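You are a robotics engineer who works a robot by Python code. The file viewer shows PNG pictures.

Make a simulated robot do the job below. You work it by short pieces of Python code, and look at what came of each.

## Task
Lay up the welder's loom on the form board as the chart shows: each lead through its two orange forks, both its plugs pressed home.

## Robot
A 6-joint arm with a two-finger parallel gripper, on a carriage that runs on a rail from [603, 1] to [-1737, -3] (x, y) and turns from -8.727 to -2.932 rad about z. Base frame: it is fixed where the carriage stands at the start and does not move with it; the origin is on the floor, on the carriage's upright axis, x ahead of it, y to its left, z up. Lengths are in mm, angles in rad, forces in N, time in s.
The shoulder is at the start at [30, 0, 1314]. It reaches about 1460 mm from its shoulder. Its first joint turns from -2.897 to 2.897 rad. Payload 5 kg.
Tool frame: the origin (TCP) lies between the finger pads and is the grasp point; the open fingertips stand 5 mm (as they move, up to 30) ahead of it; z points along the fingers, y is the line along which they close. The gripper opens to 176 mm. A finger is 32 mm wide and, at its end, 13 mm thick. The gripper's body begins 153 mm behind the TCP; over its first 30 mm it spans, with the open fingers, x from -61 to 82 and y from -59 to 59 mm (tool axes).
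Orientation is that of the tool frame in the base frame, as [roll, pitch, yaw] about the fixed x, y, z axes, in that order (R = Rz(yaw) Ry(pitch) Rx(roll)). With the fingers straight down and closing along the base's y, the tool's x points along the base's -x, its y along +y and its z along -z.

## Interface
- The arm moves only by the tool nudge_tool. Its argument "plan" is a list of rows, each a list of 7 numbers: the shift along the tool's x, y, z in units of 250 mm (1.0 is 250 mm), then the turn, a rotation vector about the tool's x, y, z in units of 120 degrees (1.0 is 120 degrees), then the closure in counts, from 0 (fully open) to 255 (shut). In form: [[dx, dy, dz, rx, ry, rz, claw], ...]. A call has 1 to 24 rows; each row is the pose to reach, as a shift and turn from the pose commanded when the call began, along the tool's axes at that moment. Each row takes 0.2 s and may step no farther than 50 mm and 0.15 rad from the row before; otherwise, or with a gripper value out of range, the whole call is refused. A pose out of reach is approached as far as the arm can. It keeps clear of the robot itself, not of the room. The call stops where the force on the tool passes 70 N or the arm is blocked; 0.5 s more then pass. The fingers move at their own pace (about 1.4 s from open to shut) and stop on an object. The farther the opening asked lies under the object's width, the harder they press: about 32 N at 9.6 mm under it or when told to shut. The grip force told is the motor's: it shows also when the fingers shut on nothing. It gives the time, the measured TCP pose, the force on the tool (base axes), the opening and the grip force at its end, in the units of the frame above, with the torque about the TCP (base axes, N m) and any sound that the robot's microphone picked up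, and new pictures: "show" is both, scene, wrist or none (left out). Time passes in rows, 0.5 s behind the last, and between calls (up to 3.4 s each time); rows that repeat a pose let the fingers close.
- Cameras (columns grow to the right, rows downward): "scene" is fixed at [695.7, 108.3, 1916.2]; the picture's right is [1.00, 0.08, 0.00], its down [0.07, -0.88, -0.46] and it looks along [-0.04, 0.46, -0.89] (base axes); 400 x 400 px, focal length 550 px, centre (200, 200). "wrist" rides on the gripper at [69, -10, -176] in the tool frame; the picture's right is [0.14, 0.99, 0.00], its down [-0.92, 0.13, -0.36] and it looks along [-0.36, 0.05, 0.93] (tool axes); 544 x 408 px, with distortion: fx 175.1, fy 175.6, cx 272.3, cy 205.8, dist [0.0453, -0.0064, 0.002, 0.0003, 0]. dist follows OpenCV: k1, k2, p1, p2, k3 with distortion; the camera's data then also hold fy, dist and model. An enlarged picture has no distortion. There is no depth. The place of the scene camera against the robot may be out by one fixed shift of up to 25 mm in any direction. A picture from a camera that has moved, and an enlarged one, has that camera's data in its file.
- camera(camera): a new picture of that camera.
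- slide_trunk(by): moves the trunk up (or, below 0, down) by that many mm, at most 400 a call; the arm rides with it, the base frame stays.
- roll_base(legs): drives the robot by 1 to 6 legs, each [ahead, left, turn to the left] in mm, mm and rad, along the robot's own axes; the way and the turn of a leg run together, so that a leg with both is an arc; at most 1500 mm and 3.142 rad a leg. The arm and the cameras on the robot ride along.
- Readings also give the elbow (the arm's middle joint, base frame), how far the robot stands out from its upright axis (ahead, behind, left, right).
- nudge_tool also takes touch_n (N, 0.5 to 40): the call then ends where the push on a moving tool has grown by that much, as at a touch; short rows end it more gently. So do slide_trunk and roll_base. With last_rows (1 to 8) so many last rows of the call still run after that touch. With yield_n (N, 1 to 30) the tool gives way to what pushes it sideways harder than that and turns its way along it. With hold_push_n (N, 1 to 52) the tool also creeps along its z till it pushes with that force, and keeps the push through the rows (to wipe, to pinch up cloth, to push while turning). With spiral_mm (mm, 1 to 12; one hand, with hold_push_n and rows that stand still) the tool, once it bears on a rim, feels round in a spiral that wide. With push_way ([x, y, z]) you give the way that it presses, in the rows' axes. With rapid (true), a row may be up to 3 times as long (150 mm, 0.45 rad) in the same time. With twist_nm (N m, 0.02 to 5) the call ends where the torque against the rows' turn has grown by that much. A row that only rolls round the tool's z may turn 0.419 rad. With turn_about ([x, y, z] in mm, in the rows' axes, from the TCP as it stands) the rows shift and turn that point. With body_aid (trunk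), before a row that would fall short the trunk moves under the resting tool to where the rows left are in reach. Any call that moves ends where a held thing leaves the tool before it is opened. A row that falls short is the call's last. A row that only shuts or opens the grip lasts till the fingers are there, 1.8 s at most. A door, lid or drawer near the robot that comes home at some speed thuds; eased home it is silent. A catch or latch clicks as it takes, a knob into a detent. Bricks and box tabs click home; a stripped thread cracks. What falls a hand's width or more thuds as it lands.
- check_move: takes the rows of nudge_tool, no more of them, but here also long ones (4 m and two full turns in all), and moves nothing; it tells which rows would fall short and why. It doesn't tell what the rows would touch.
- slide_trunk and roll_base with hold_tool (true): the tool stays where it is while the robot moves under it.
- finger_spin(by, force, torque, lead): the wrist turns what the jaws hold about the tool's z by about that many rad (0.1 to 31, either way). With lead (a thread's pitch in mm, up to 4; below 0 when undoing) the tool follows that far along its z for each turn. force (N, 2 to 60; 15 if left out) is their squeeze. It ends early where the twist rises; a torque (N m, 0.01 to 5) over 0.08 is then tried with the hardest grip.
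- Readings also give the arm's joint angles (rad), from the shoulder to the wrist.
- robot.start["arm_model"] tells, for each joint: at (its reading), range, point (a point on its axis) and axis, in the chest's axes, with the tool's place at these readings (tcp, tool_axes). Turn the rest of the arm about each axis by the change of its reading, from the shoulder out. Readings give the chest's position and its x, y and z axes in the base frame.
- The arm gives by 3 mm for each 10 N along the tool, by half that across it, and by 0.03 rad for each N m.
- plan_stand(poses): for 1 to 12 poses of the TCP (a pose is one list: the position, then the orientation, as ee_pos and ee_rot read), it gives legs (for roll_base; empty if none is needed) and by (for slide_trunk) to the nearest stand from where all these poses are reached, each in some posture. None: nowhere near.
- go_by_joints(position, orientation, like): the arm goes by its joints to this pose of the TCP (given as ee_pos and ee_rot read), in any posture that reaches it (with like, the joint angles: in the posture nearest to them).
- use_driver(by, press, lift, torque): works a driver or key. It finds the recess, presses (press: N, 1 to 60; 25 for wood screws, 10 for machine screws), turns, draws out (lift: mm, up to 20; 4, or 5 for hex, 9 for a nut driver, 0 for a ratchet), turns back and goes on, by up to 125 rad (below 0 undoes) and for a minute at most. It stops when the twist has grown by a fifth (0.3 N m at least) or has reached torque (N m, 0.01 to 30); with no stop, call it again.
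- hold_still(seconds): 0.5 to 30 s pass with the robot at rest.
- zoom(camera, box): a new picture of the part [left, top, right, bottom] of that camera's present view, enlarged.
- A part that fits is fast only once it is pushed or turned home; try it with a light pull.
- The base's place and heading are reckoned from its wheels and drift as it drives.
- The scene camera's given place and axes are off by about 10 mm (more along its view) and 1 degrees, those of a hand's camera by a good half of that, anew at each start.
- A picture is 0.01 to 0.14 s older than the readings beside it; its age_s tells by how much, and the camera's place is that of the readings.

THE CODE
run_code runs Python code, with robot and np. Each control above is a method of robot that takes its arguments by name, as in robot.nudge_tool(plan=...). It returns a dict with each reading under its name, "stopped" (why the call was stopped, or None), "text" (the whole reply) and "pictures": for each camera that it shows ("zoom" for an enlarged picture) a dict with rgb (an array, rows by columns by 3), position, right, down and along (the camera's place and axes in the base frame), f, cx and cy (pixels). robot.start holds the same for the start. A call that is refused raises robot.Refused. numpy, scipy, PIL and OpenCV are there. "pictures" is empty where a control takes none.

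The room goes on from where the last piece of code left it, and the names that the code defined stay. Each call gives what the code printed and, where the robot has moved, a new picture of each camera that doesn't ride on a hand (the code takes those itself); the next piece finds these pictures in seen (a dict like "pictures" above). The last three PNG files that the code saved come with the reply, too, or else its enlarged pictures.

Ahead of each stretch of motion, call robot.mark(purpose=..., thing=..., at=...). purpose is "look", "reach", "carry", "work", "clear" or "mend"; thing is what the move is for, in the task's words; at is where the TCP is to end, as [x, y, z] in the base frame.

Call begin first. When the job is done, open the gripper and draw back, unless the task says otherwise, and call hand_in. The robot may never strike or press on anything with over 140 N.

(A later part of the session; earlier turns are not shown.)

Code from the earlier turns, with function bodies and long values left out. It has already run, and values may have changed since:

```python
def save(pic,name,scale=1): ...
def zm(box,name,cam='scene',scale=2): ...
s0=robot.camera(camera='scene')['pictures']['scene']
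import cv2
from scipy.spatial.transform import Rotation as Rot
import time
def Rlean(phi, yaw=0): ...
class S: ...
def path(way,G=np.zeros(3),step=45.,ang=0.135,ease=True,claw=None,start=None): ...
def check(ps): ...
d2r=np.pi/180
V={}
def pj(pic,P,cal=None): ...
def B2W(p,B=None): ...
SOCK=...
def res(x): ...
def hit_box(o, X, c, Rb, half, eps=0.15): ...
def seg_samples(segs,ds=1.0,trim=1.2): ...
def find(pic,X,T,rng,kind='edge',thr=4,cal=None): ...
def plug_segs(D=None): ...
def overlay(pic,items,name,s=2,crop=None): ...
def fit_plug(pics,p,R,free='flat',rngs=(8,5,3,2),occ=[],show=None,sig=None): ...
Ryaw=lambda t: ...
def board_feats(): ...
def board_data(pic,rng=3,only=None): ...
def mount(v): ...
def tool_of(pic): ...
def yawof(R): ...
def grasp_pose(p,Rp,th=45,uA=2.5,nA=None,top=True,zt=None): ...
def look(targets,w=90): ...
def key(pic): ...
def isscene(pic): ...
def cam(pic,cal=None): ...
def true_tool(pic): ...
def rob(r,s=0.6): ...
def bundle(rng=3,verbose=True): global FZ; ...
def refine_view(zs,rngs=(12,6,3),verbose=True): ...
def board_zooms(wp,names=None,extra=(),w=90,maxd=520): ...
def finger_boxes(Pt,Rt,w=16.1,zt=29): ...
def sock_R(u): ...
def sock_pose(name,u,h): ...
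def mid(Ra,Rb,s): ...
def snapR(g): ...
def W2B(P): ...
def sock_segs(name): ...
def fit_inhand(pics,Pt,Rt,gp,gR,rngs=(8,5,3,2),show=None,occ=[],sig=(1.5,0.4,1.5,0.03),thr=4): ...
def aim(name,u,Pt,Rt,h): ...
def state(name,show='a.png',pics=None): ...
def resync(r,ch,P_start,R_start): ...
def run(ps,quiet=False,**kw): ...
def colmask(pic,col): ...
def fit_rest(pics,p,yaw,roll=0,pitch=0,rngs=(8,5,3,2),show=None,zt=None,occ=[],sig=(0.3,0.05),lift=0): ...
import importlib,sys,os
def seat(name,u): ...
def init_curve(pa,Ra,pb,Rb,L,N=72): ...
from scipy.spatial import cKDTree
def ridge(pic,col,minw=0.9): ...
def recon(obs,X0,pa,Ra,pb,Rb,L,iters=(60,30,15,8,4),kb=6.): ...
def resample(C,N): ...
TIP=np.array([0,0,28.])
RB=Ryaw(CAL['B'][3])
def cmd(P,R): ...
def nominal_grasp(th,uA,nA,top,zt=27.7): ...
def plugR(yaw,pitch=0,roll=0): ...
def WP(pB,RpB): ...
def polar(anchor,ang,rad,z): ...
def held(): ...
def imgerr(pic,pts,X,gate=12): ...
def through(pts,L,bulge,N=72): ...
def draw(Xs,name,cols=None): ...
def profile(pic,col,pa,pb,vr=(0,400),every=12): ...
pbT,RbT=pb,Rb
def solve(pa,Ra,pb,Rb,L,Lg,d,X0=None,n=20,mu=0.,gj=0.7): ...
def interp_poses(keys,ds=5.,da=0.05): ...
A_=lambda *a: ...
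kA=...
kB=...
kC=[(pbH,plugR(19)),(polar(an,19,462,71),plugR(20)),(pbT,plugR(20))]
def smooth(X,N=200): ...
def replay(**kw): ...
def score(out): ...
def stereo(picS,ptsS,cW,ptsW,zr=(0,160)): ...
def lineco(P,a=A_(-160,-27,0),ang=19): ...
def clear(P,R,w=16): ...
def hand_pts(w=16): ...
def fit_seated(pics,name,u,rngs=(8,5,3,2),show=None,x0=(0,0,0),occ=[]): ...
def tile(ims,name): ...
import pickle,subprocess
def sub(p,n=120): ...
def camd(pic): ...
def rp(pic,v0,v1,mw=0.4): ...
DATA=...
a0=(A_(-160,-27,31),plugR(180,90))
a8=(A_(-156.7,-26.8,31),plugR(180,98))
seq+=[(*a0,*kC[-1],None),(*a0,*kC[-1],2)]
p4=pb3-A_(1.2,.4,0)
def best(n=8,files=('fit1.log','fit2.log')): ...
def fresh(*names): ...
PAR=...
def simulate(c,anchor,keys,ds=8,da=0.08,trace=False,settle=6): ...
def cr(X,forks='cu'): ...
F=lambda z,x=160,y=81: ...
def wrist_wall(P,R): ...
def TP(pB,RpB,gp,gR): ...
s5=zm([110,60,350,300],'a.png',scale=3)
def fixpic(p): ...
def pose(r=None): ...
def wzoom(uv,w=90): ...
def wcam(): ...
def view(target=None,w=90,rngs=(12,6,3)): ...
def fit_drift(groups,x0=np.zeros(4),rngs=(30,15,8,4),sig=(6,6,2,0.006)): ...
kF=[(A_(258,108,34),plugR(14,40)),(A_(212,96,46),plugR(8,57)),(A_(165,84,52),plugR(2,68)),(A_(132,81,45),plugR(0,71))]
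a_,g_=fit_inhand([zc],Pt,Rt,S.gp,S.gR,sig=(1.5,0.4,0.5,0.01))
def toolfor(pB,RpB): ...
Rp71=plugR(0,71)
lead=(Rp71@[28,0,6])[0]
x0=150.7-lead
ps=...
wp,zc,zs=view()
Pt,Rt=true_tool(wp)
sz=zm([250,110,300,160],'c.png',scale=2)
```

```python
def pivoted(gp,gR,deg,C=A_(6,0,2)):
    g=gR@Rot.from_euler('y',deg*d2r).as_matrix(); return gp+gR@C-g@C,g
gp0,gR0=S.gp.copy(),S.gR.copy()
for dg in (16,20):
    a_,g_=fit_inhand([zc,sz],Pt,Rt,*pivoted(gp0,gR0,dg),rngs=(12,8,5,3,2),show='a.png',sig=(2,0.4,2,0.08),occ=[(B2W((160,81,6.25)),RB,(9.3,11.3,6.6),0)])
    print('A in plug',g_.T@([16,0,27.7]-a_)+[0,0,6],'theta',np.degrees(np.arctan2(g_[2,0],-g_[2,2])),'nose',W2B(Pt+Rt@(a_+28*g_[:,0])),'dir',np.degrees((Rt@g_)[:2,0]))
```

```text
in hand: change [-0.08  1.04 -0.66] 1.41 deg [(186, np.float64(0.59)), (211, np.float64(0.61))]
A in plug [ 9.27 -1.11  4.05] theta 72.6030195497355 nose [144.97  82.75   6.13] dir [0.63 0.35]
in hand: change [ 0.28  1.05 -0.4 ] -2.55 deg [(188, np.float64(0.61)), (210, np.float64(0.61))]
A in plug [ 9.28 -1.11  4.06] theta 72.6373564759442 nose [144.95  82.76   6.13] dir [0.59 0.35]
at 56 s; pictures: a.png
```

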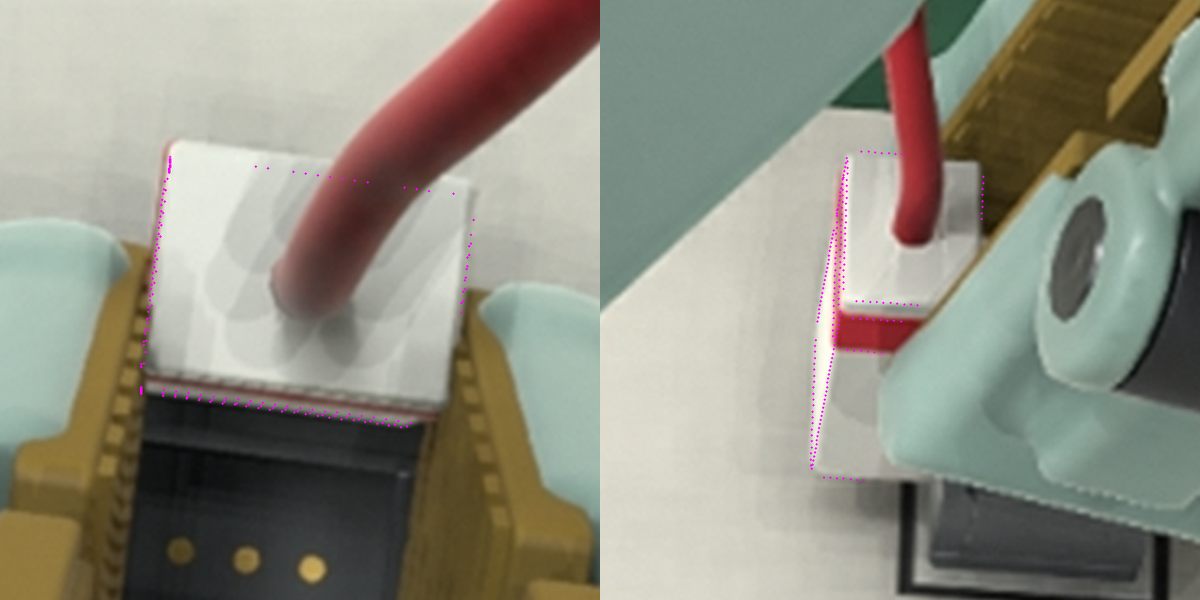

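```python
S.gp,S.gR=a_.copy(),g_.copy(); S.gp[1]=0.3
S.off=(A_(0.85,1.9,1.8),Rot.from_rotvec([0.002,-0.004,0]).as_matrix())
def theta(): return np.degrees(np.arctan2(S.gR[2,0],abs(S.gR[2,2])))
def nosepose(name,h,pitch,yaw=0,dx=0,dy=0):
    Rp=plugR(yaw,pitch); return toolfor(A_(SOCK[name][0]+dx,SOCK[name][1]+dy,12.5+h)-28*Rp[:,0],Rp)
pit=theta()+15.6
ps=[(*nosepose('FAN',h,pit,dx=dx),255) for dx,h in((-16.5,-6),(-17,0),(-13,5),(-6,5.5),(0,4.5))]
print(pit,clear(*ps[-1][:2]),wrist_wall(*ps[-1][:2])[0],check(ps))
robot.mark(purpose='carry',thing='right plug of the red lead to the FAN socket',at=[float(x) for x in ps[-1][0]])
r=run(ps)
def zscene(name,w=50):
    uv=pj(s0,B2W((*SOCK[name],25)))[0]; return robot.zoom(camera='scene',box=[float(uv[0]-w/2),float(uv[1]-w/2),float(uv[0]+w/2),float(uv[1]+w/2)])['pictures']['zoom']
wp,zc,zs=view(); Pt,Rt=true_tool(wp); sz=zscene('FAN',66)
a_,g_=state('FAN')
overlay(zc,[(pj(zc,sock_segs('FAN')),(0,255,255))],'b.png',2)
```

```text
88.2373564759442 {'chart': 45, 'wall': 18, 'posts': 107, 'board': 25, 'table': 37} 21 every row is in reach
t 57.7 pos [842.3, 842.8, 890.6] rot [-3.14, -0.275, -3.139] F [0.2, 0.0, 0.0] M [-0.01, -0.01, 0.0] w 15.8 gf 31.4 q [-0.916, 1.134, 0.0, 0.742, 0.215, 1.443, 0.86] | stopped: None
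    {"joints allow a turn about the tool's z of": [2.094, -3.84]}
   off cmd [1.28 0.14 0.96] [ 0.03 -0.07  0.1 ]
view: n 275 med 0.07 inl 0.93 dv [ 2.12  0.13 -0.17  0.59 -6.32 -1.48]
true-cmd [1.38 1.49 2.38] [-6.83 -3.85  1.04] true-read [0.1  1.35 1.42]
in hand: change [ 0.48 -0.29 -0.06] -0.14 deg [(161, np.float64(0.48)), (193, np.float64(0.49))]
nose rel socket rim [ 0.14 -1.08  5.27] dir [ 1.9 -0.5]
at 58 s; pictures: scene, a.png, b.png
```

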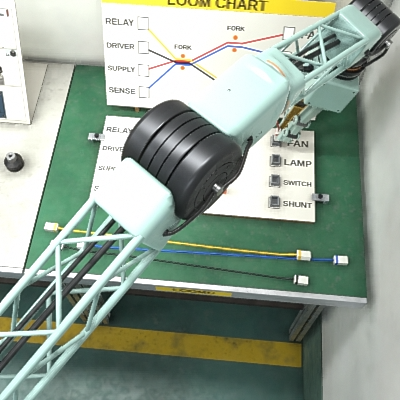

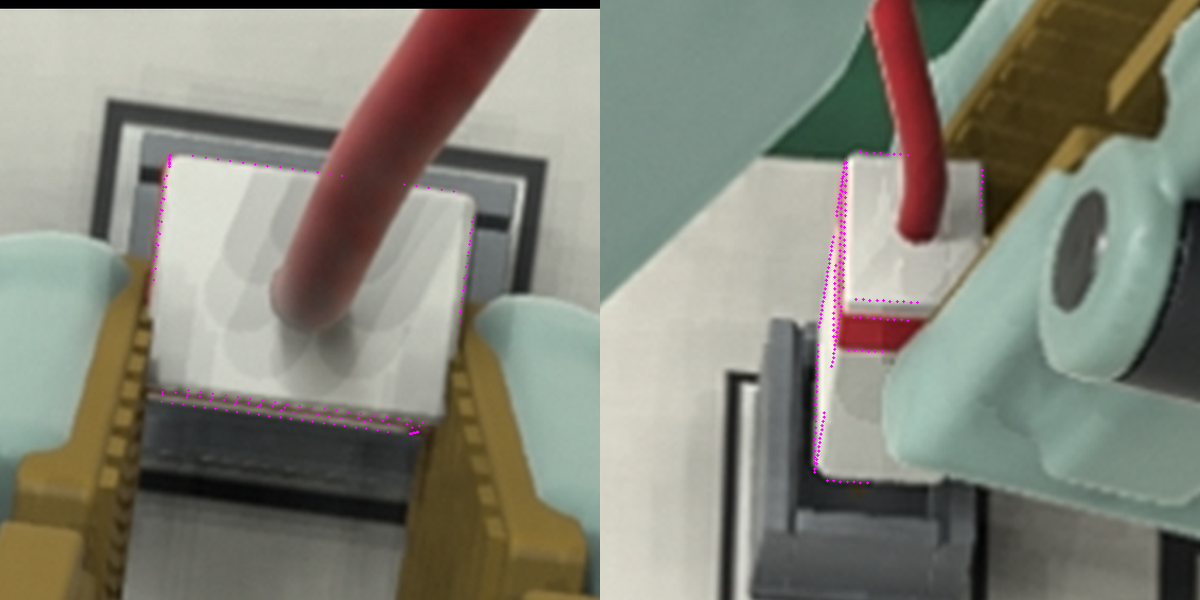

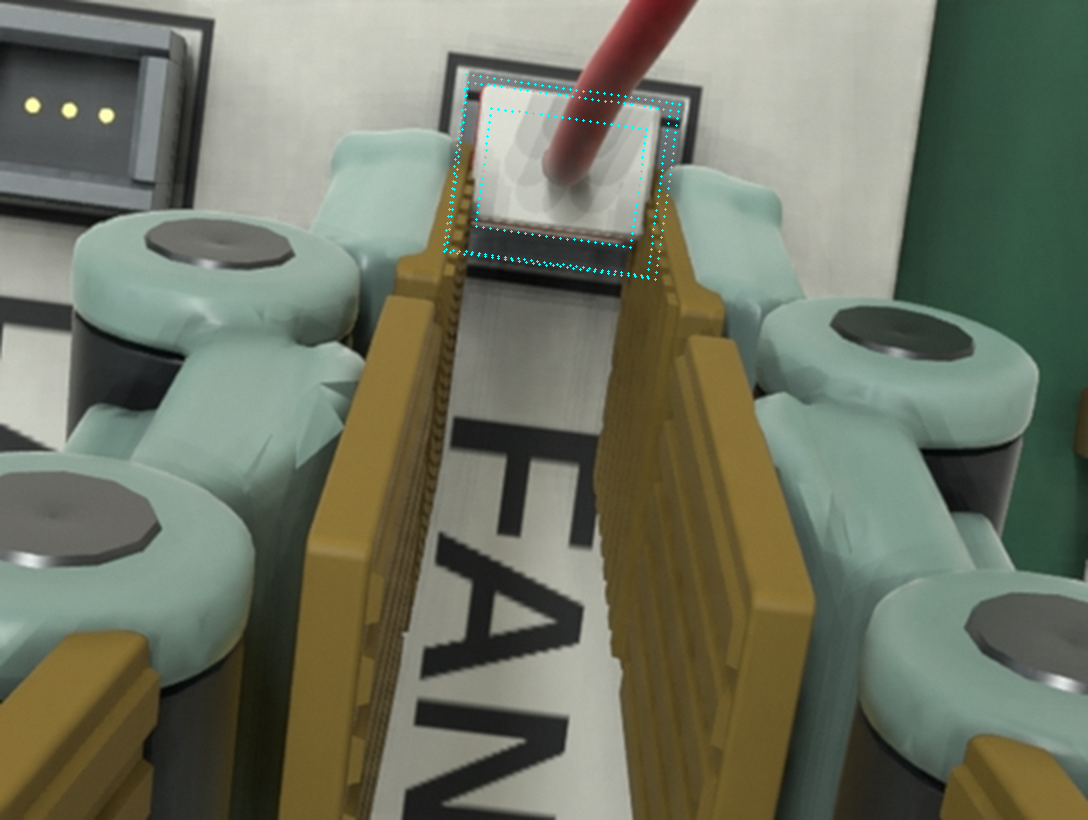

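```python
S.gp,S.gR=a_,g_
def press(corr,h,over=7.0,side=0.0,limit=22):
    P0_=S.P+np.r_[corr[:2],0]; ds=[min(2.5,h*0.5),h-0.5]+list(h+np.arange(2,10.1,2))+list(h+10+np.linspace(0,over,5)[1:])
    ps=[(P0_+[side*max(0,d-h-10),0,-d],S.R,255) for d in ds]; S.seat=P0_-[0,0,h+10]
    return run(ps,touch_n=limit)
robot.mark(purpose='work',thing='press the red plug home in FAN',at=[float(x) for x in S.P-[0,0,15.3]])
r=press(A_(-0.1,0.9),5.3,side=-0.1)
wp,zc,zs=view(); Pt,Rt=true_tool(wp); sz=zscene('FAN',66)
a_,g_=state('FAN')
```

```text
t 60.1 pos [842.2, 844.2, 875.9] rot [3.138, -0.28, -3.139] F [2.0, 3.6, 12.2] M [0.18, 0.25, -0.08] w 15.8 gf 32.2 q [-0.915, 1.145, 0.0, 0.752, 0.223, 1.419, 0.853] | stopped: None
    {"joints allow a turn about the tool's z of": [2.094, -3.84], 'heard': 'snap'}
   off cmd [1.98 0.64 8.56] [0.31 0.21 0.01]
view: n 261 med 0.16 inl 0.94 dv [ 1.97 -0.62 -1.57 -0.19 -9.32 -0.  ]
true-cmd [2.13 1.98 8.47] [-2.4  -0.04 -1.51] true-read [ 0.15  1.34 -0.08]
in hand: change [ 0.07 -0.05 -0.47] -2.41 deg [(138, np.float64(0.28)), (150, np.float64(0.45))]
nose rel socket rim [  1.18   0.49 -10.33] dir [ 4.09 -0.25]
at 60 s; pictures: scene, a.png
```

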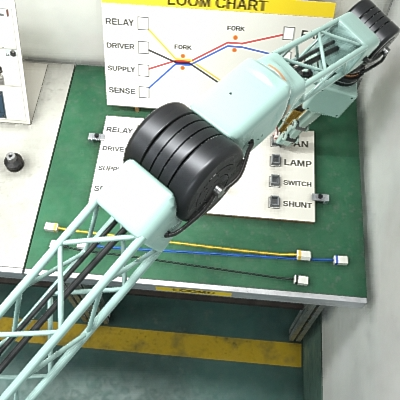

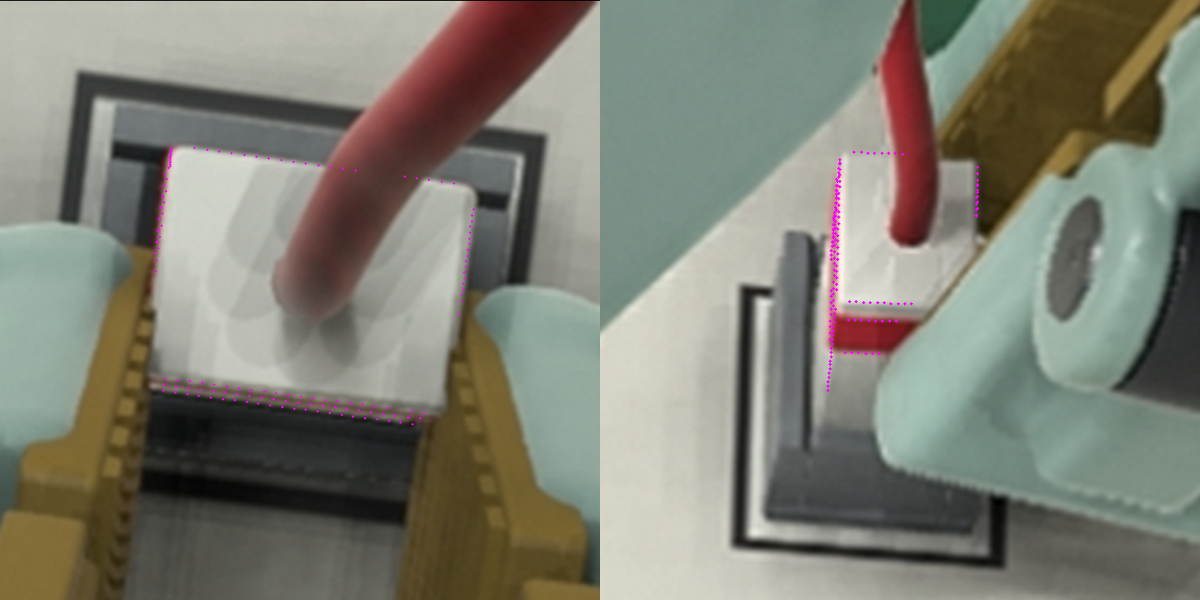

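```python
def pulltest(up=3.0):
    ps=[((S.P+S.seat)/2,S.R,255),(S.seat,S.R,255),(S.seat+[0,0,up/2],S.R,255),(S.seat+[0,0,up],S.R,255)]
    return run(ps)
robot.mark(purpose='work',thing='light pull on the red plug in FAN',at=[float(x) for x in S.seat])
r=pulltest(4)
wp,zc,zs=view(); Pt,Rt=true_tool(wp); sz=zscene('FAN',66)
a_,g_=state('FAN',show=None)
wA=wp; zA=wzoom((260,70),190); zA2=wzoom((300,140),140); save(wp,'w.png',2); save(zA,'a.png',2)
```

```text
t 61.1 pos [841.8, 844.3, 876.4] rot [-3.14, -0.271, -3.139] F [-1.0, 2.9, -8.2] M [0.08, -0.16, -0.06] w 15.8 gf 31.4 q [-0.918, 1.14, 0.0, 0.761, 0.215, 1.412, 0.857] | stopped: None
    {"joints allow a turn about the tool's z of": [2.094, -3.84]}
   off cmd [ 0.88  0.74 -1.94] [ 0.03 -0.3   0.1 ]
view: n 246 med 0.17 inl 0.87 dv [ 1.84 -0.18  0.26 -0.07 -6.27  0.53]
true-cmd [ 1.15  1.9  -1.97] [-2.84 -8.58 -1.29] true-read [ 0.27  1.16 -0.02]
in hand: change [ 0.   -0.05 -0.29] -2.17 deg [(137, np.float64(0.3)), (136, np.float64(0.53))]
nose rel socket rim [  1.14   0.39 -10.13] dir [ 4.33 -0.28]
at 61 s; pictures: scene, w.png, a.png
```

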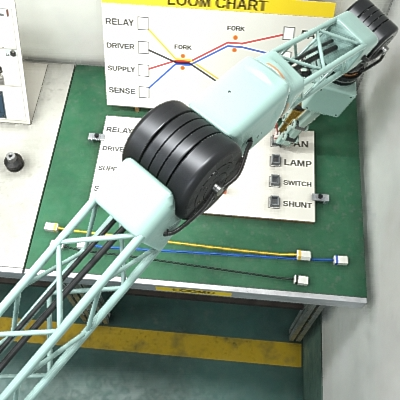

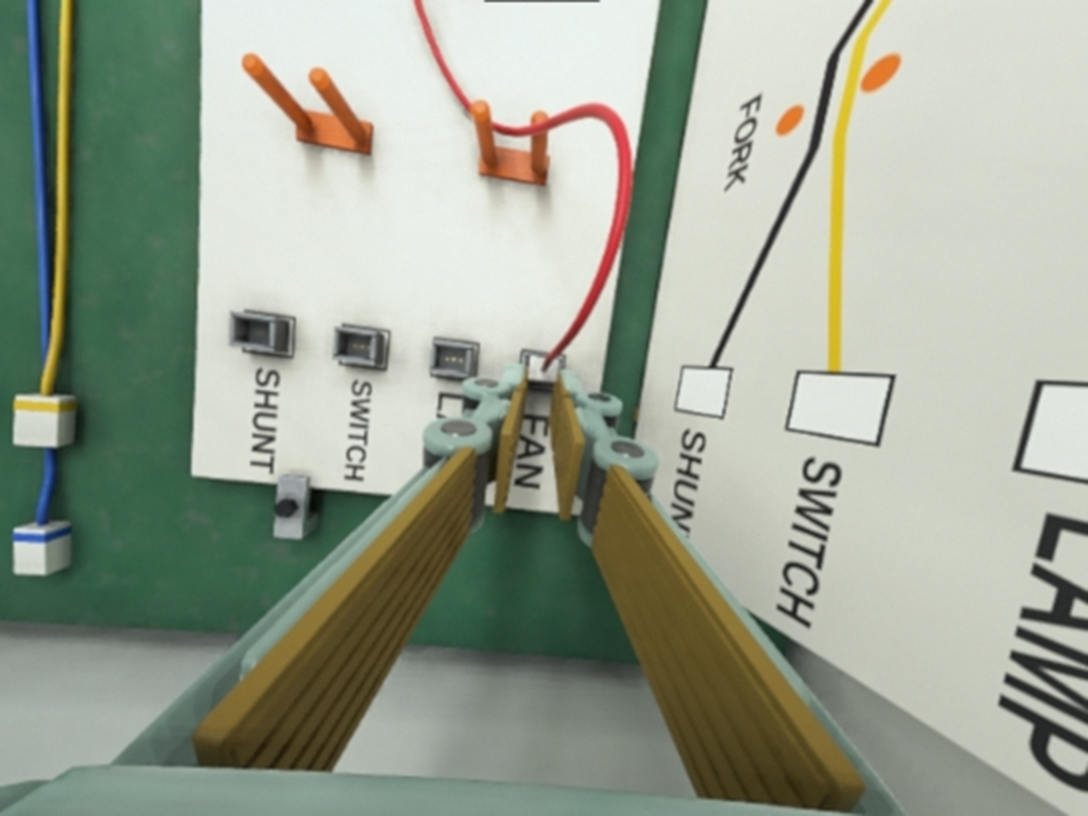

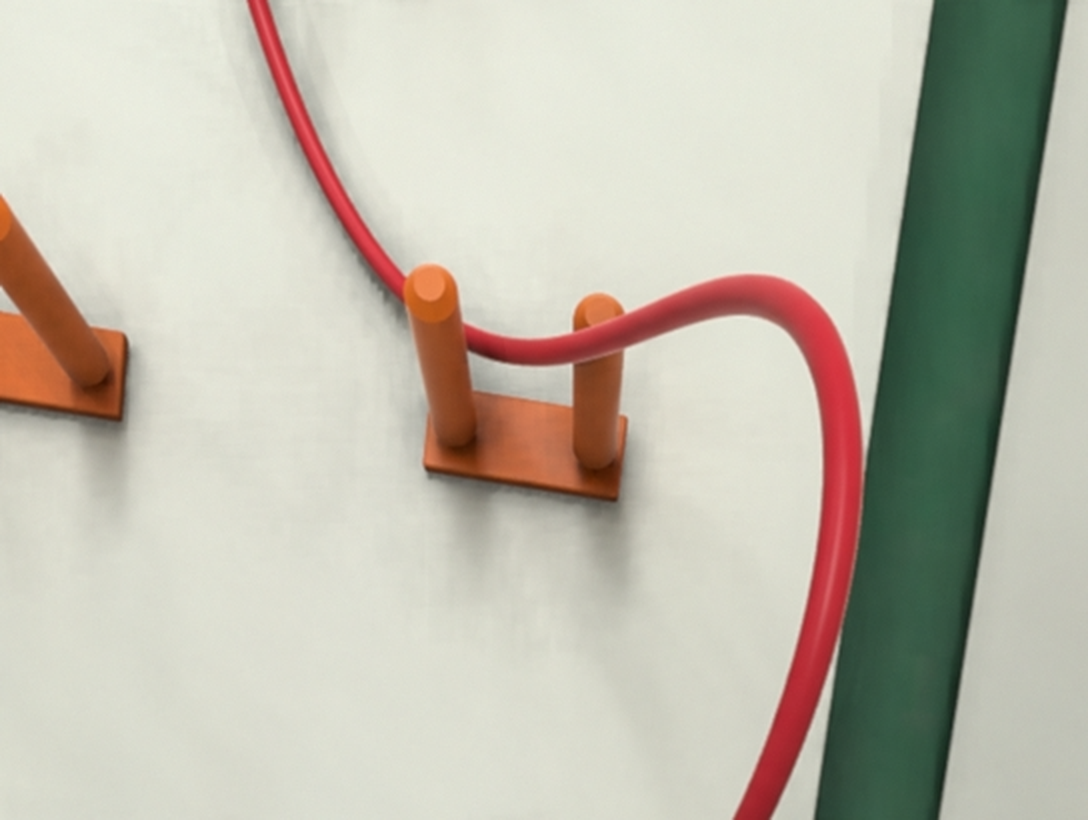

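```python
robot.mark(purpose='clear',thing='red plug in FAN',at=[float(x) for x in S.seat+[0,0,120]])
r=run([(S.seat+[0,0,1],S.R,255),(S.seat+[0,0,1],S.R,213),(S.seat+[0,0,1],S.R,213)],quiet=True)
T0=S.P+S.R@TIP
ps=path([(T0+[6,0,28],S.R),(T0+[12,-12,100],Rlean(-8*d2r)),(B2W((110,30,160)),Rlean(-6*d2r)),(B2W((-10,-15,125)),Rlean(-10*d2r))],G=TIP,step=40); print(len(ps),check(ps))
print([(clear(P,R,29)['chart'],clear(P,R,29)['wall'],wrist_wall(P,R)[0]) for P,R,c in ps])
```

```text
10 every row is in reach
[(41, 13, 16), (60, 26, 29), (84, 38, 51), (110, 60, 77), (130, 92, 111), (146, 127, 147), (157, 157, 174), (165, 187, 202), (168, 216, 228), (167, 228, 239)]
at 62 s; pictures: scene
```

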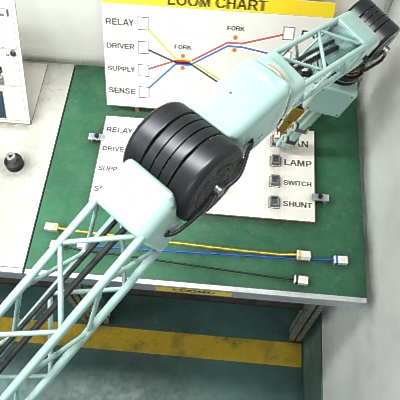

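```python
robot.mark(purpose='reach',thing='red lead beside the centre fork',at=[float(x) for x in B2W((-45,-20,45))])
r=run(ps)
wp,zc,zs=view(); Pt,Rt=true_tool(wp); wB=wp
save(wp,'w.png',2); sB=zm([110,90,310,290],'a.png',scale=3)
```

```text
t 64.5 pos [657.9, 749.7, 985.8] rot [3.136, -0.167, -3.141] F [-0.6, -0.2, 0.6] M [0.03, -0.01, 0.0] w 28.8 gf 0.0 q [-1.049, 0.7, 0.0, 1.473, 0.169, 1.054, 0.953] | stopped: None
    {"joints allow a turn about the tool's z of": [1.92, -3.84]}
   off cmd [ 1.38  1.09 -0.19] [ 0.32 -0.43 -0.02]
view: n 447 med 0.32 inl 0.83 dv [ 0.83  0.07 -1.   -3.13 -1.    0.94]
true-cmd [1.66 1.87 1.67] [ 7.05 -9.93 -2.95] true-read [0.28 0.77 1.85]
at 64 s; pictures: scene, w.png, a.png
```

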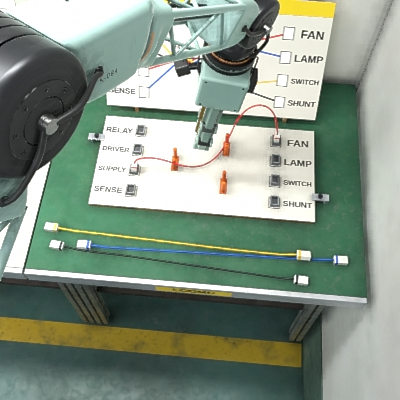

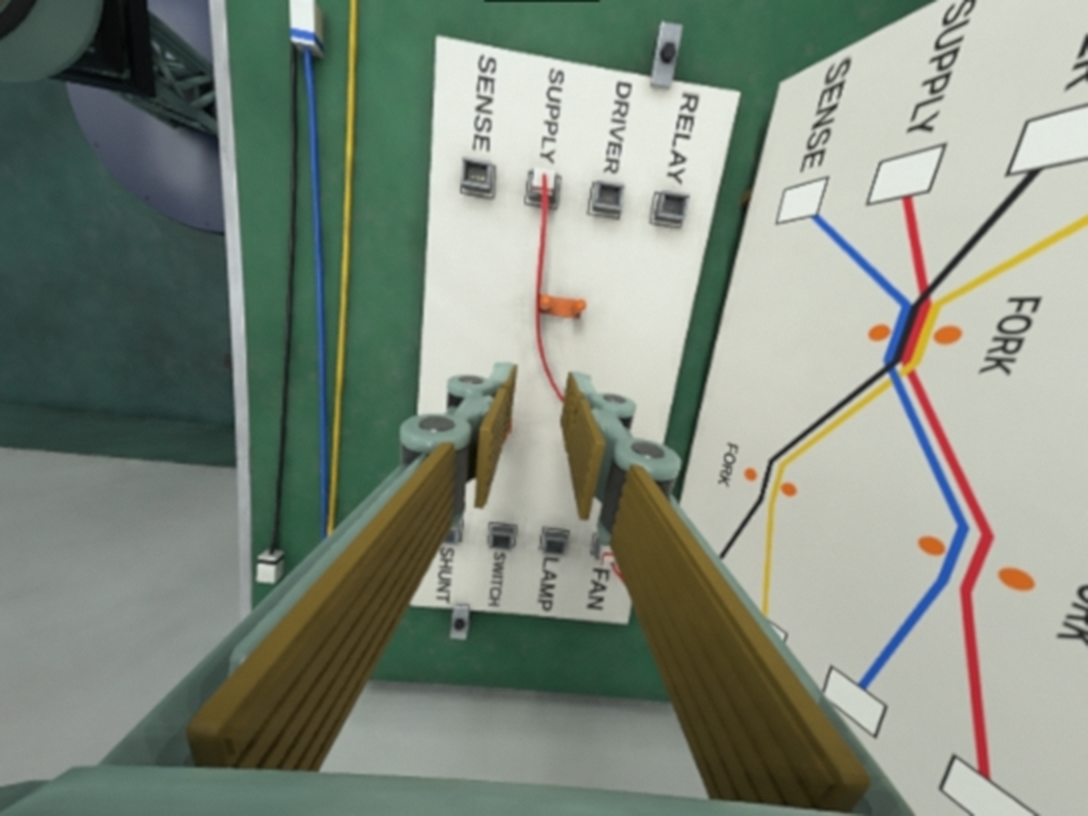

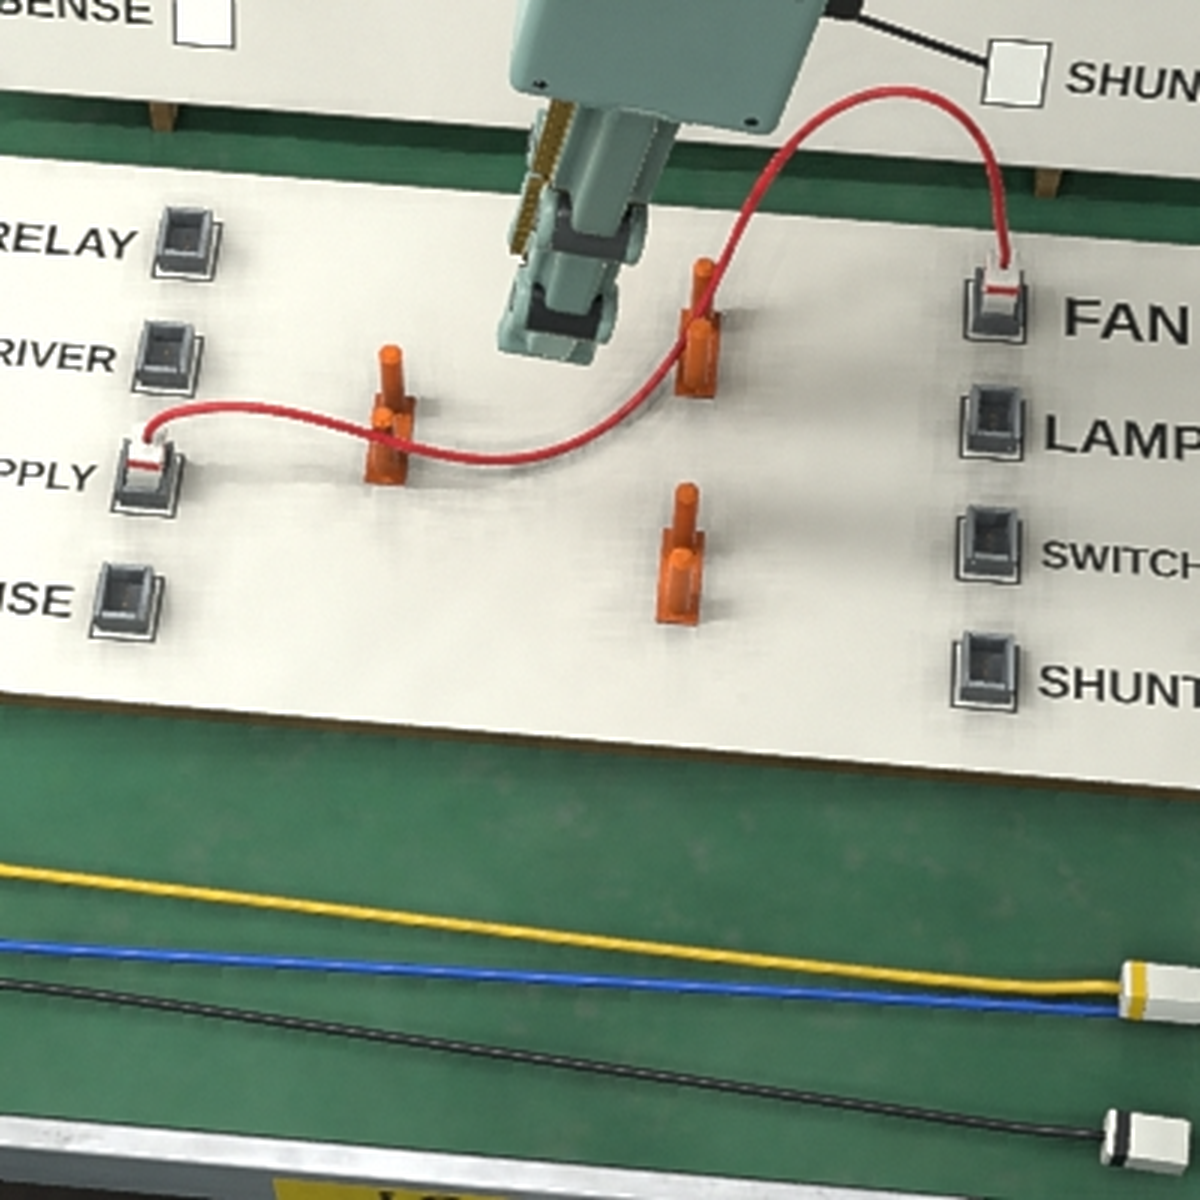

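```python
zB=wzoom((275,140),170); zB2=wzoom((300,270),100)
def clean(pic,pts,X,gate):
    uv=pj(pic,B2W(resample(X,500))); sc=pic['f']/np.linalg.norm(B2W(X.mean(0))-pic['position']); return pts[cKDTree(uv).query(pts)[0]/sc<gate]
X0=through([A_(-157,-27,31),(-135,-24,55),(-70,-22,38),(-15,-5,5),(45,46,25),(115,105,100),A_(160,81,31)],493,[(0,0,0)]*5+[(0,10,20),(0,0,0)],51)
obsB=[(sB,clean(sB,ridge(sB,'red',0.5),X0,40)),(zB,ridge(zB,'red',1.2)),(zA,ridge(zA,'red',1.5)),(zA2,ridge(zA2,'red',1.5))]
aF=(A_(160,81,31),plugR(0,87))
XB=recon(obsB,X0,*a8,*aF,493,iters=(30,15,8,4,3),kb=4); print(XB[::2].round().tolist(),cr(XB))
tile([overlay(p,[(pj(p,B2W(resample(XB,120))),(0,0,255))],None,2).resize((600,int(600*p['rgb'].shape[0]/p['rgb'].shape[1]))) for p,q in obsB[:3]],'a.png'); draw([XB],'b.png')
```

```text
[[-157.0, -27.0, 31.0], [-148.0, -26.0, 48.0], [-130.0, -24.0, 53.0], [-110.0, -22.0, 52.0], [-91.0, -22.0, 46.0], [-74.0, -21.0, 38.0], [-57.0, -19.0, 27.0], [-40.0, -15.0, 18.0], [-24.0, -9.0, 9.0], [-7.0, -1.0, 3.0], [9.0, 11.0, 2.0], [24.0, 24.0, 6.0], [35.0, 37.0, 15.0], [44.0, 50.0, 27.0], [50.0, 61.0, 42.0], [57.0, 71.0, 58.0], [63.0, 79.0, 75.0], [72.0, 85.0, 92.0], [85.0, 93.0, 104.0], [102.0, 95.0, 113.0], [121.0, 95.0, 114.0], [137.0, 92.0, 104.0], [147.0, 88.0, 88.0], [152.0, 84.0, 69.0], [156.0, 81.0, 50.0], [160.0, 81.0, 31.0]] {'c': [(-20.5, 35.3)], 'u': [(1.8, 29.6)]}
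at 64 s; pictures: a.png, b.png
```

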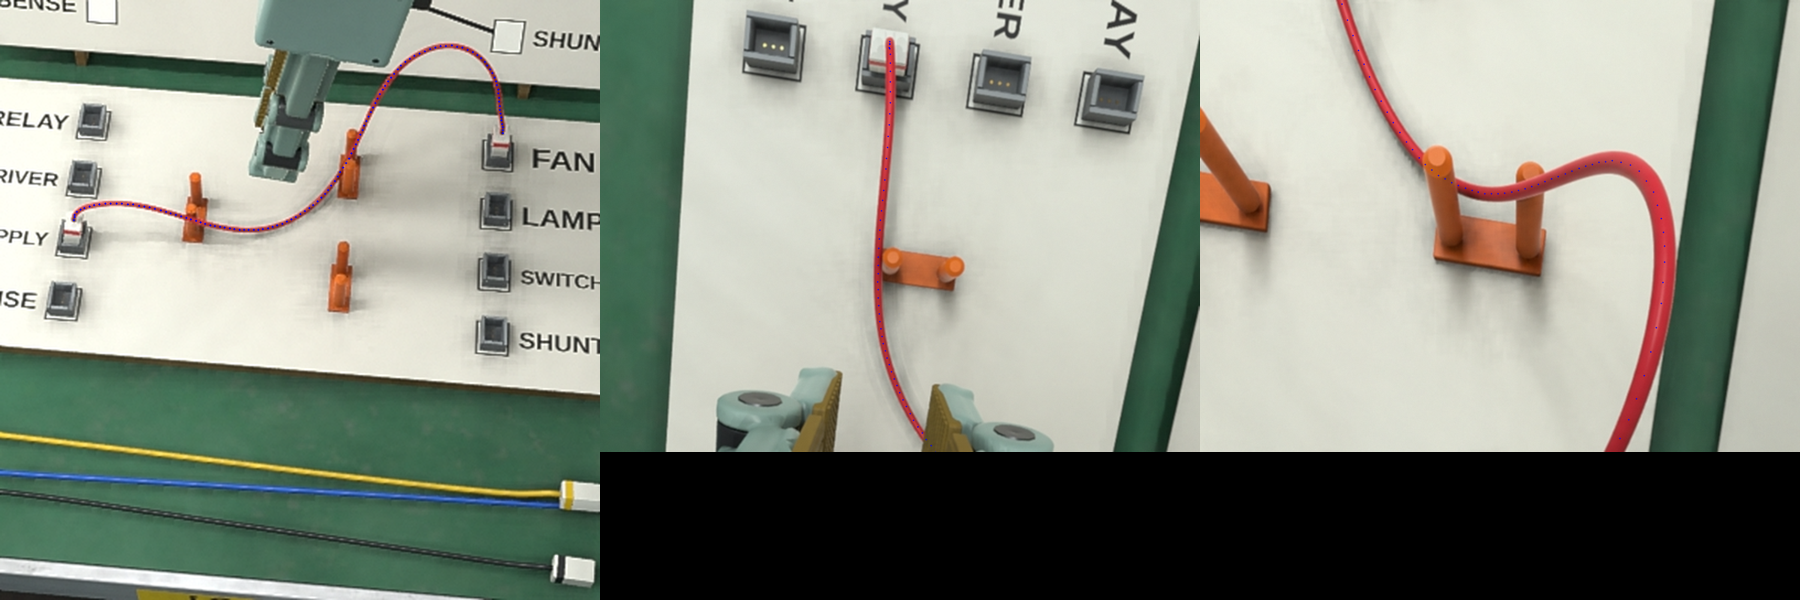

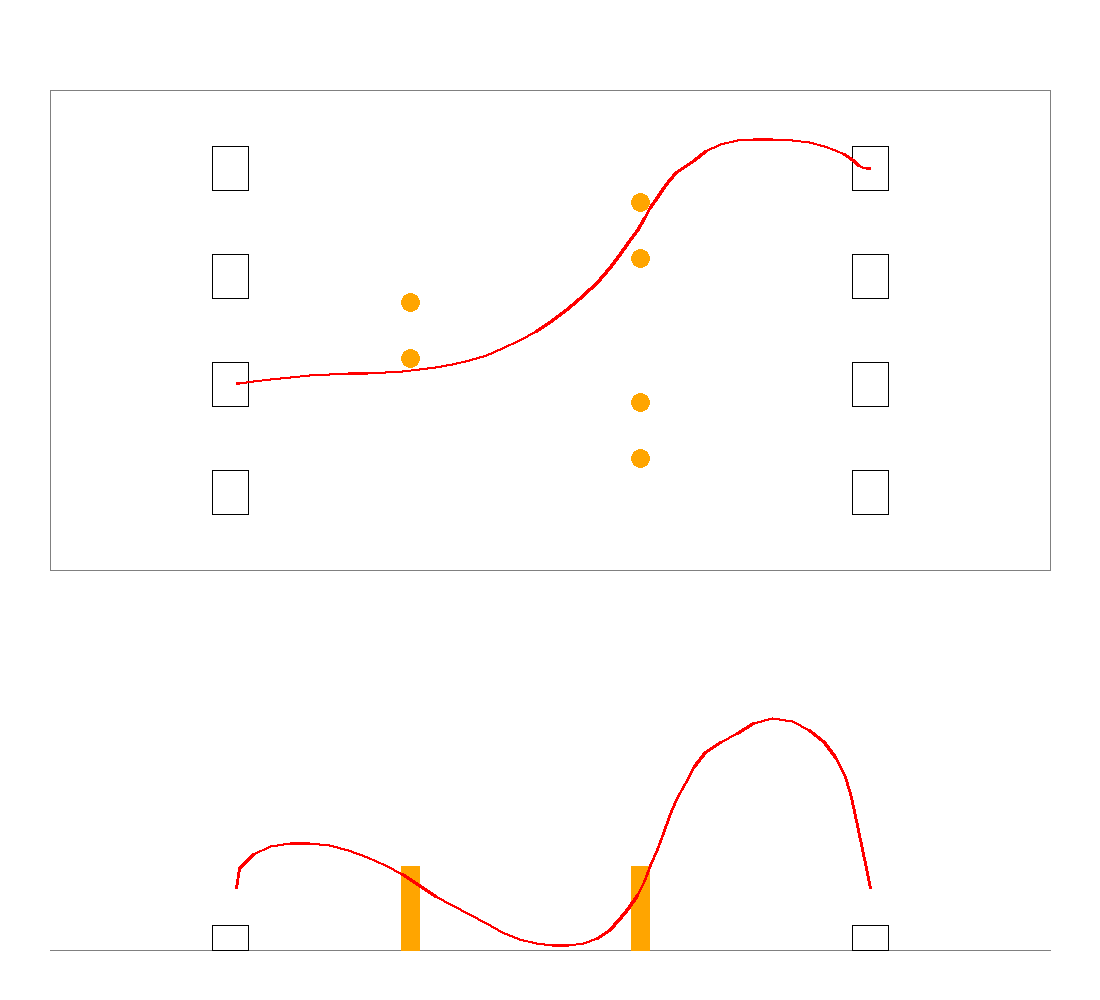

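```python
src=open('chain.py').read()
src=src.replace("iters=25,free_roll=False):","iters=25,dt=0.1):\n        s.dt=dt")
src=src.replace("s.rest[:,1:]+=e*np.maximum(1-s.ky/(m+1e-9),0)","ky=s.ky*np.ones((s.n+1,1)); ky[[0,-1]]*=s.kyend; s.rest[:,1:]+=e*np.maximum(1-ky/(m+1e-9),0)*(1-np.exp(-s.dt/s.tau))*(1-s.hard)")
src=src.replace("sub=4,hard=0.):","sub=4,hard=0.,tau=1e-3,kyend=1.):\n        s.tau=tau; s.kyend=kyend")
open('chain.py','w').write(src)
p5=seq[-1][2].copy()
def timed(keys,T,ds=10,da=0.1):
    ip=interp_poses(keys,ds,da); return [(p,R,T/len(ip)) for p,R in ip]
seq2=[]
ip=timed(kA[:-1],3.3,8,0.08)
for i,(p,R,dt) in enumerate(ip):
    s=min(1,i/4); seq2.append((p,R,A_(234.2,-144.8,-6)*(1-s)+s*A_(230.5,-146.3,-5),plugR(-2.4,0,12*i/len(ip)),dt,None))
for z in (45,40,35,31,31): seq2.append((A_(-160,-27,z),plugR(180,90),*kB[0],1.,None))
seq2.append((*a0,*kB[0],0.5,0))
seq2+=[(*a0,*kB[0],2.,None)]*3+[(*a0,*kB[1],2.,None)]
seq2+=[(*a0,p,R,dt,None) for p,R,dt in timed(kB[1:],2.4,14,.15)]+[(*a0,*kB[-1],0.3,None),(*a0,*kB[-1],0.2,1)]+[(*a0,*kB[-1],1.4,None)]*2+[(*a0,*kB[-1],1.4,1)]
seq2+=[(*a0,p,R,dt,None) for p,R,dt in timed(kC,1.1,14)]+[(*a0,*kC[-1],.3,None),(*a0,*kC[-1],.2,2),(*a0,*kC[-1],1.2,None)]
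for s in (.25,.5,.75,.9,1,1): seq2.append((a0[0]+(a8[0]-a0[0])*s,mid(a0[1],a8[1],s),pbT+(p4-pbT)*s,plugR(20),0.35,None))
seq2.append((*a8,p4,plugR(20),.2,3))
for s in (.2,.4,.6,.8,1,1): seq2.append((*a8,p4+(p5-p4)*s,plugR(20),.2,None))
seq2.append((*a8,p5,plugR(20),.3,4))
k5=(A_(277,109,26),plugR(17.6,20))
seq2+=[(*a8,p,R,dt,None) for p,R,dt in timed([(p5,plugR(20)),k5],1.5)]+[(*a8,*k5,3.,None)]*2+[(*a8,*k5,3.,5)]
seq2+=[(*a8,p,R,dt,None) for p,R,dt in timed([k5]+kF,2.3,8)]+[(*a8,*kF[-1],.3,6)]
seq2+=[(*a8,p,R,dt,None) for p,R,dt in timed([kF[-1],(A_(134,81,33.5),plugR(0,71)),(A_(144.7,82,34),plugR(0,89)),(A_(144,81,45),plugR(0,88)),(A_(159,80,46),plugR(0,88)),aF],6.4,6)]+[(*a8,*aF,1.5,None)]*2+[(*a8,*aF,1.5,7)]
w6=V[max(k for k in V if abs(V[k]['r']['time_s']-53.7)<0.05)]['w']
def undist(pic,pts):
    K=np.array([[pic['f'],0,pic['cx']],[0,pic['fy'],pic['cy']],[0,0,1]]); n=cv2.undistortPoints(pts.reshape(-1,1,2).astype(float),K,np.array(pic['dist'])).reshape(-1,2); return n*pic['f']+[pic['cx'],pic['cy']]
p6=ridge(w6,'red',0.6); p6=p6[(p6[:,0]>180)&(p6[:,0]<345)&(p6[:,1]<180)]
DATA2=DATA+[[(camd(s5),sub(rp(s5,110,170)))],[(camd(w6),sub(undist(w6,p6)))],[(camd(p),sub(q)) for p,q in obsB[:3]]]
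pickle.dump((DATA2,seq2),open('fit.pkl','wb'))
s=open('fitrun.py').read()
s=s.replace("for pa,Ra,pb,Rb,k in seq:","for pa,Ra,pb,Rb,dt,k in seq:").replace("iters=12)","iters=12,dt=dt)")
s=s.replace("lo=np.array([70,np.log(.05),np.log(.7),np.log(.3),0,491,.2]);hi=np.array([170,np.log(.8),np.log(8),np.log(3),5000,498,1.])","lo=np.array([80,np.log(.02),np.log(.7),np.log(.3),0,490,.2,np.log(.05),np.log(.2)]);hi=np.array([170,np.log(.6),np.log(8),np.log(3),4000,496,1.,np.log(30),np.log(2)])")
s=s.replace("size=7","size=9").replace("rng.random(7)<.7","rng.random(9)<.55").replace("mu=x[6])","mu=x[6],tau=np.exp(x[7]),kyend=np.exp(x[8]))").replace("if it<25","if it<45")
open('fitrun.py','w').write(s); [os.remove(f) for f in('fit1.log','fit2.log')]
rod,chain,fitrun=fresh('rod','chain','fitrun')
for k in PAR: print(fitrun.ev(**k))
procs=[subprocess.Popen([sys.executable,'fitrun.py',str(i),'260']) for i in (1,2)]
time.sleep(90); R_=best(5)
```

```text
[5.16, 3.29, 3.34, 3.15, 2.13, 1.77, 3.55, 13.89, 12.71]
[5.1, 4.82, 4.89, 3.65, 1.6, 3.13, 3.44, 12.73, 12.74]
[3.44, 6.99, 7.05, 4.03, 2.64, 3.62, 5.55, 3.96, 10.63]
57
[61.55, [8.83, 5.84, 4.09, 3.28, 0.81, 9.31, 10.65, 10.32, 8.42], {'Lg': 156.23, 'ky': 0.03, 'kend': 4.18, 'gj': 0.46, 'M0': 1569.97, 'L': 491.39, 'mu': 0.87, 'tau': 0.61, 'kyend': 1.89}]
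[65.14, [4.21, 4.36, 4.66, 9.12, 5.52, 5.13, 10.84, 12.65, 8.65], {'Lg': 98.31, 'ky': 0.05, 'kend': 4.35, 'gj': 0.57, 'M0': 1940.76, 'L': 495.88, 'mu': 0.97, 'tau': 5.16, 'kyend': 0.7}]
[67.06, [4.5, 4.57, 5.06, 7.64, 4.07, 8.03, 13.09, 9.2, 10.9], {'Lg': 104.92, 'ky': 0.03, 'kend': 7.43, 'gj': 0.98, 'M0': 463.46, 'L': 493.74, 'mu': 0.82, 'tau': 2.52, 'kyend': 1.65}]
[67.24, [13.37, 8.24, 8.54, 1.08, 1.7, 10.33, 10.8, 5.74, 7.44], {'Lg': 114.66, 'ky': 0.55, 'kend': 2.96, 'gj': 1.75, 'M0': 1628.78, 'L': 491.18, 'mu': 0.34, 'tau': 0.16, 'kyend': 0.8}]
[68.07, [12.56, 11.27, 11.03, 2.01, 1.27, 7.16, 11.03, 3.69, 8.05], {'Lg': 148.33, 'ky': 0.15, 'kend': 6.55, 'gj': 1.47, 'M0': 2001.43, 'L': 490.46, 'mu': 0.59, 'tau': 0.2, 'kyend': 0.27}]
at 64 s; pictures: none, as the robot has not moved
```

```python
time.sleep(280); R_=best(5)
```

```text
245
[35.5, [2.12, 4.39, 3.76, 1.99, 3.43, 5.07, 6.67, 2.58, 5.49], {'Lg': 117.89, 'ky': 0.07, 'kend': 5.0, 'gj': 0.5, 'M0': 0.0, 'L': 493.34, 'mu': 0.55, 'tau': 4.27, 'kyend': 1.35}]
[36.76, [1.93, 4.64, 3.93, 2.95, 3.72, 5.16, 6.82, 2.75, 4.86], {'Lg': 117.89, 'ky': 0.07, 'kend': 5.65, 'gj': 0.5, 'M0': 0.0, 'L': 493.35, 'mu': 0.63, 'tau': 4.27, 'kyend': 1.35}]
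[37.49, [3.89, 4.73, 3.71, 1.64, 3.76, 4.93, 6.34, 3.04, 5.45], {'Lg': 117.89, 'ky': 0.06, 'kend': 5.65, 'gj': 0.48, 'M0': 0.0, 'L': 493.58, 'mu': 0.63, 'tau': 4.27, 'kyend': 1.18}]
[37.8, [4.12, 4.94, 3.91, 2.5, 3.8, 4.23, 5.09, 3.12, 6.09], {'Lg': 117.89, 'ky': 0.07, 'kend': 5.65, 'gj': 0.5, 'M0': 0.0, 'L': 493.99, 'mu': 0.73, 'tau': 2.97, 'kyend': 1.89}]
[39.06, [5.6, 5.03, 3.87, 2.18, 3.49, 3.73, 4.41, 3.97, 6.78], {'Lg': 117.89, 'ky': 0.06, 'kend': 5.65, 'gj': 0.5, 'M0': 0.0, 'L': 493.79, 'mu': 0.79, 'tau': 3.04, 'kyend': 1.39}]
at 64 s; pictures: none, as the robot has not moved
```

```python
time.sleep(285); R_=best(6)
```

```text
439
[33.59, [2.93, 4.73, 3.83, 1.96, 3.3, 2.87, 3.46, 3.85, 6.66], {'Lg': 116.55, 'ky': 0.07, 'kend': 5.65, 'gj': 0.5, 'M0': 0.0, 'L': 493.53, 'mu': 0.63, 'tau': 2.8, 'kyend': 1.17}]
[33.99, [2.36, 4.97, 4.17, 2.6, 3.52, 3.87, 4.43, 2.27, 5.8], {'Lg': 116.55, 'ky': 0.09, 'kend': 6.37, 'gj': 0.57, 'M0': 0.0, 'L': 493.43, 'mu': 0.64, 'tau': 2.82, 'kyend': 0.9}]
[33.99, [2.94, 5.87, 5.04, 2.91, 3.18, 1.6, 3.45, 3.1, 5.9], {'Lg': 117.89, 'ky': 0.07, 'kend': 7.38, 'gj': 0.3, 'M0': 0.0, 'L': 493.01, 'mu': 0.6, 'tau': 2.53, 'kyend': 0.98}]
[34.04, [3.05, 4.64, 3.74, 2.22, 3.37, 3.0, 3.67, 3.81, 6.54], {'Lg': 116.55, 'ky': 0.07, 'kend': 5.65, 'gj': 0.51, 'M0': 0.0, 'L': 493.53, 'mu': 0.62, 'tau': 2.82, 'kyend': 1.25}]
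[34.06, [3.12, 5.79, 4.97, 2.97, 3.22, 1.56, 3.43, 3.1, 5.9], {'Lg': 117.89, 'ky': 0.07, 'kend': 7.38, 'gj': 0.3, 'M0': 0.0, 'L': 493.23, 'mu': 0.6, 'tau': 2.53, 'kyend': 0.98}]
[34.52, [3.37, 5.43, 4.55, 3.31, 3.27, 1.56, 3.92, 3.18, 5.93], {'Lg': 117.75, 'ky': 0.07, 'kend': 6.64, 'gj': 0.32, 'M0': 0.0, 'L': 493.23, 'mu': 0.5, 'tau': 2.53, 'kyend': 1.16}]
at 64 s; pictures: none, as the robot has not moved
```

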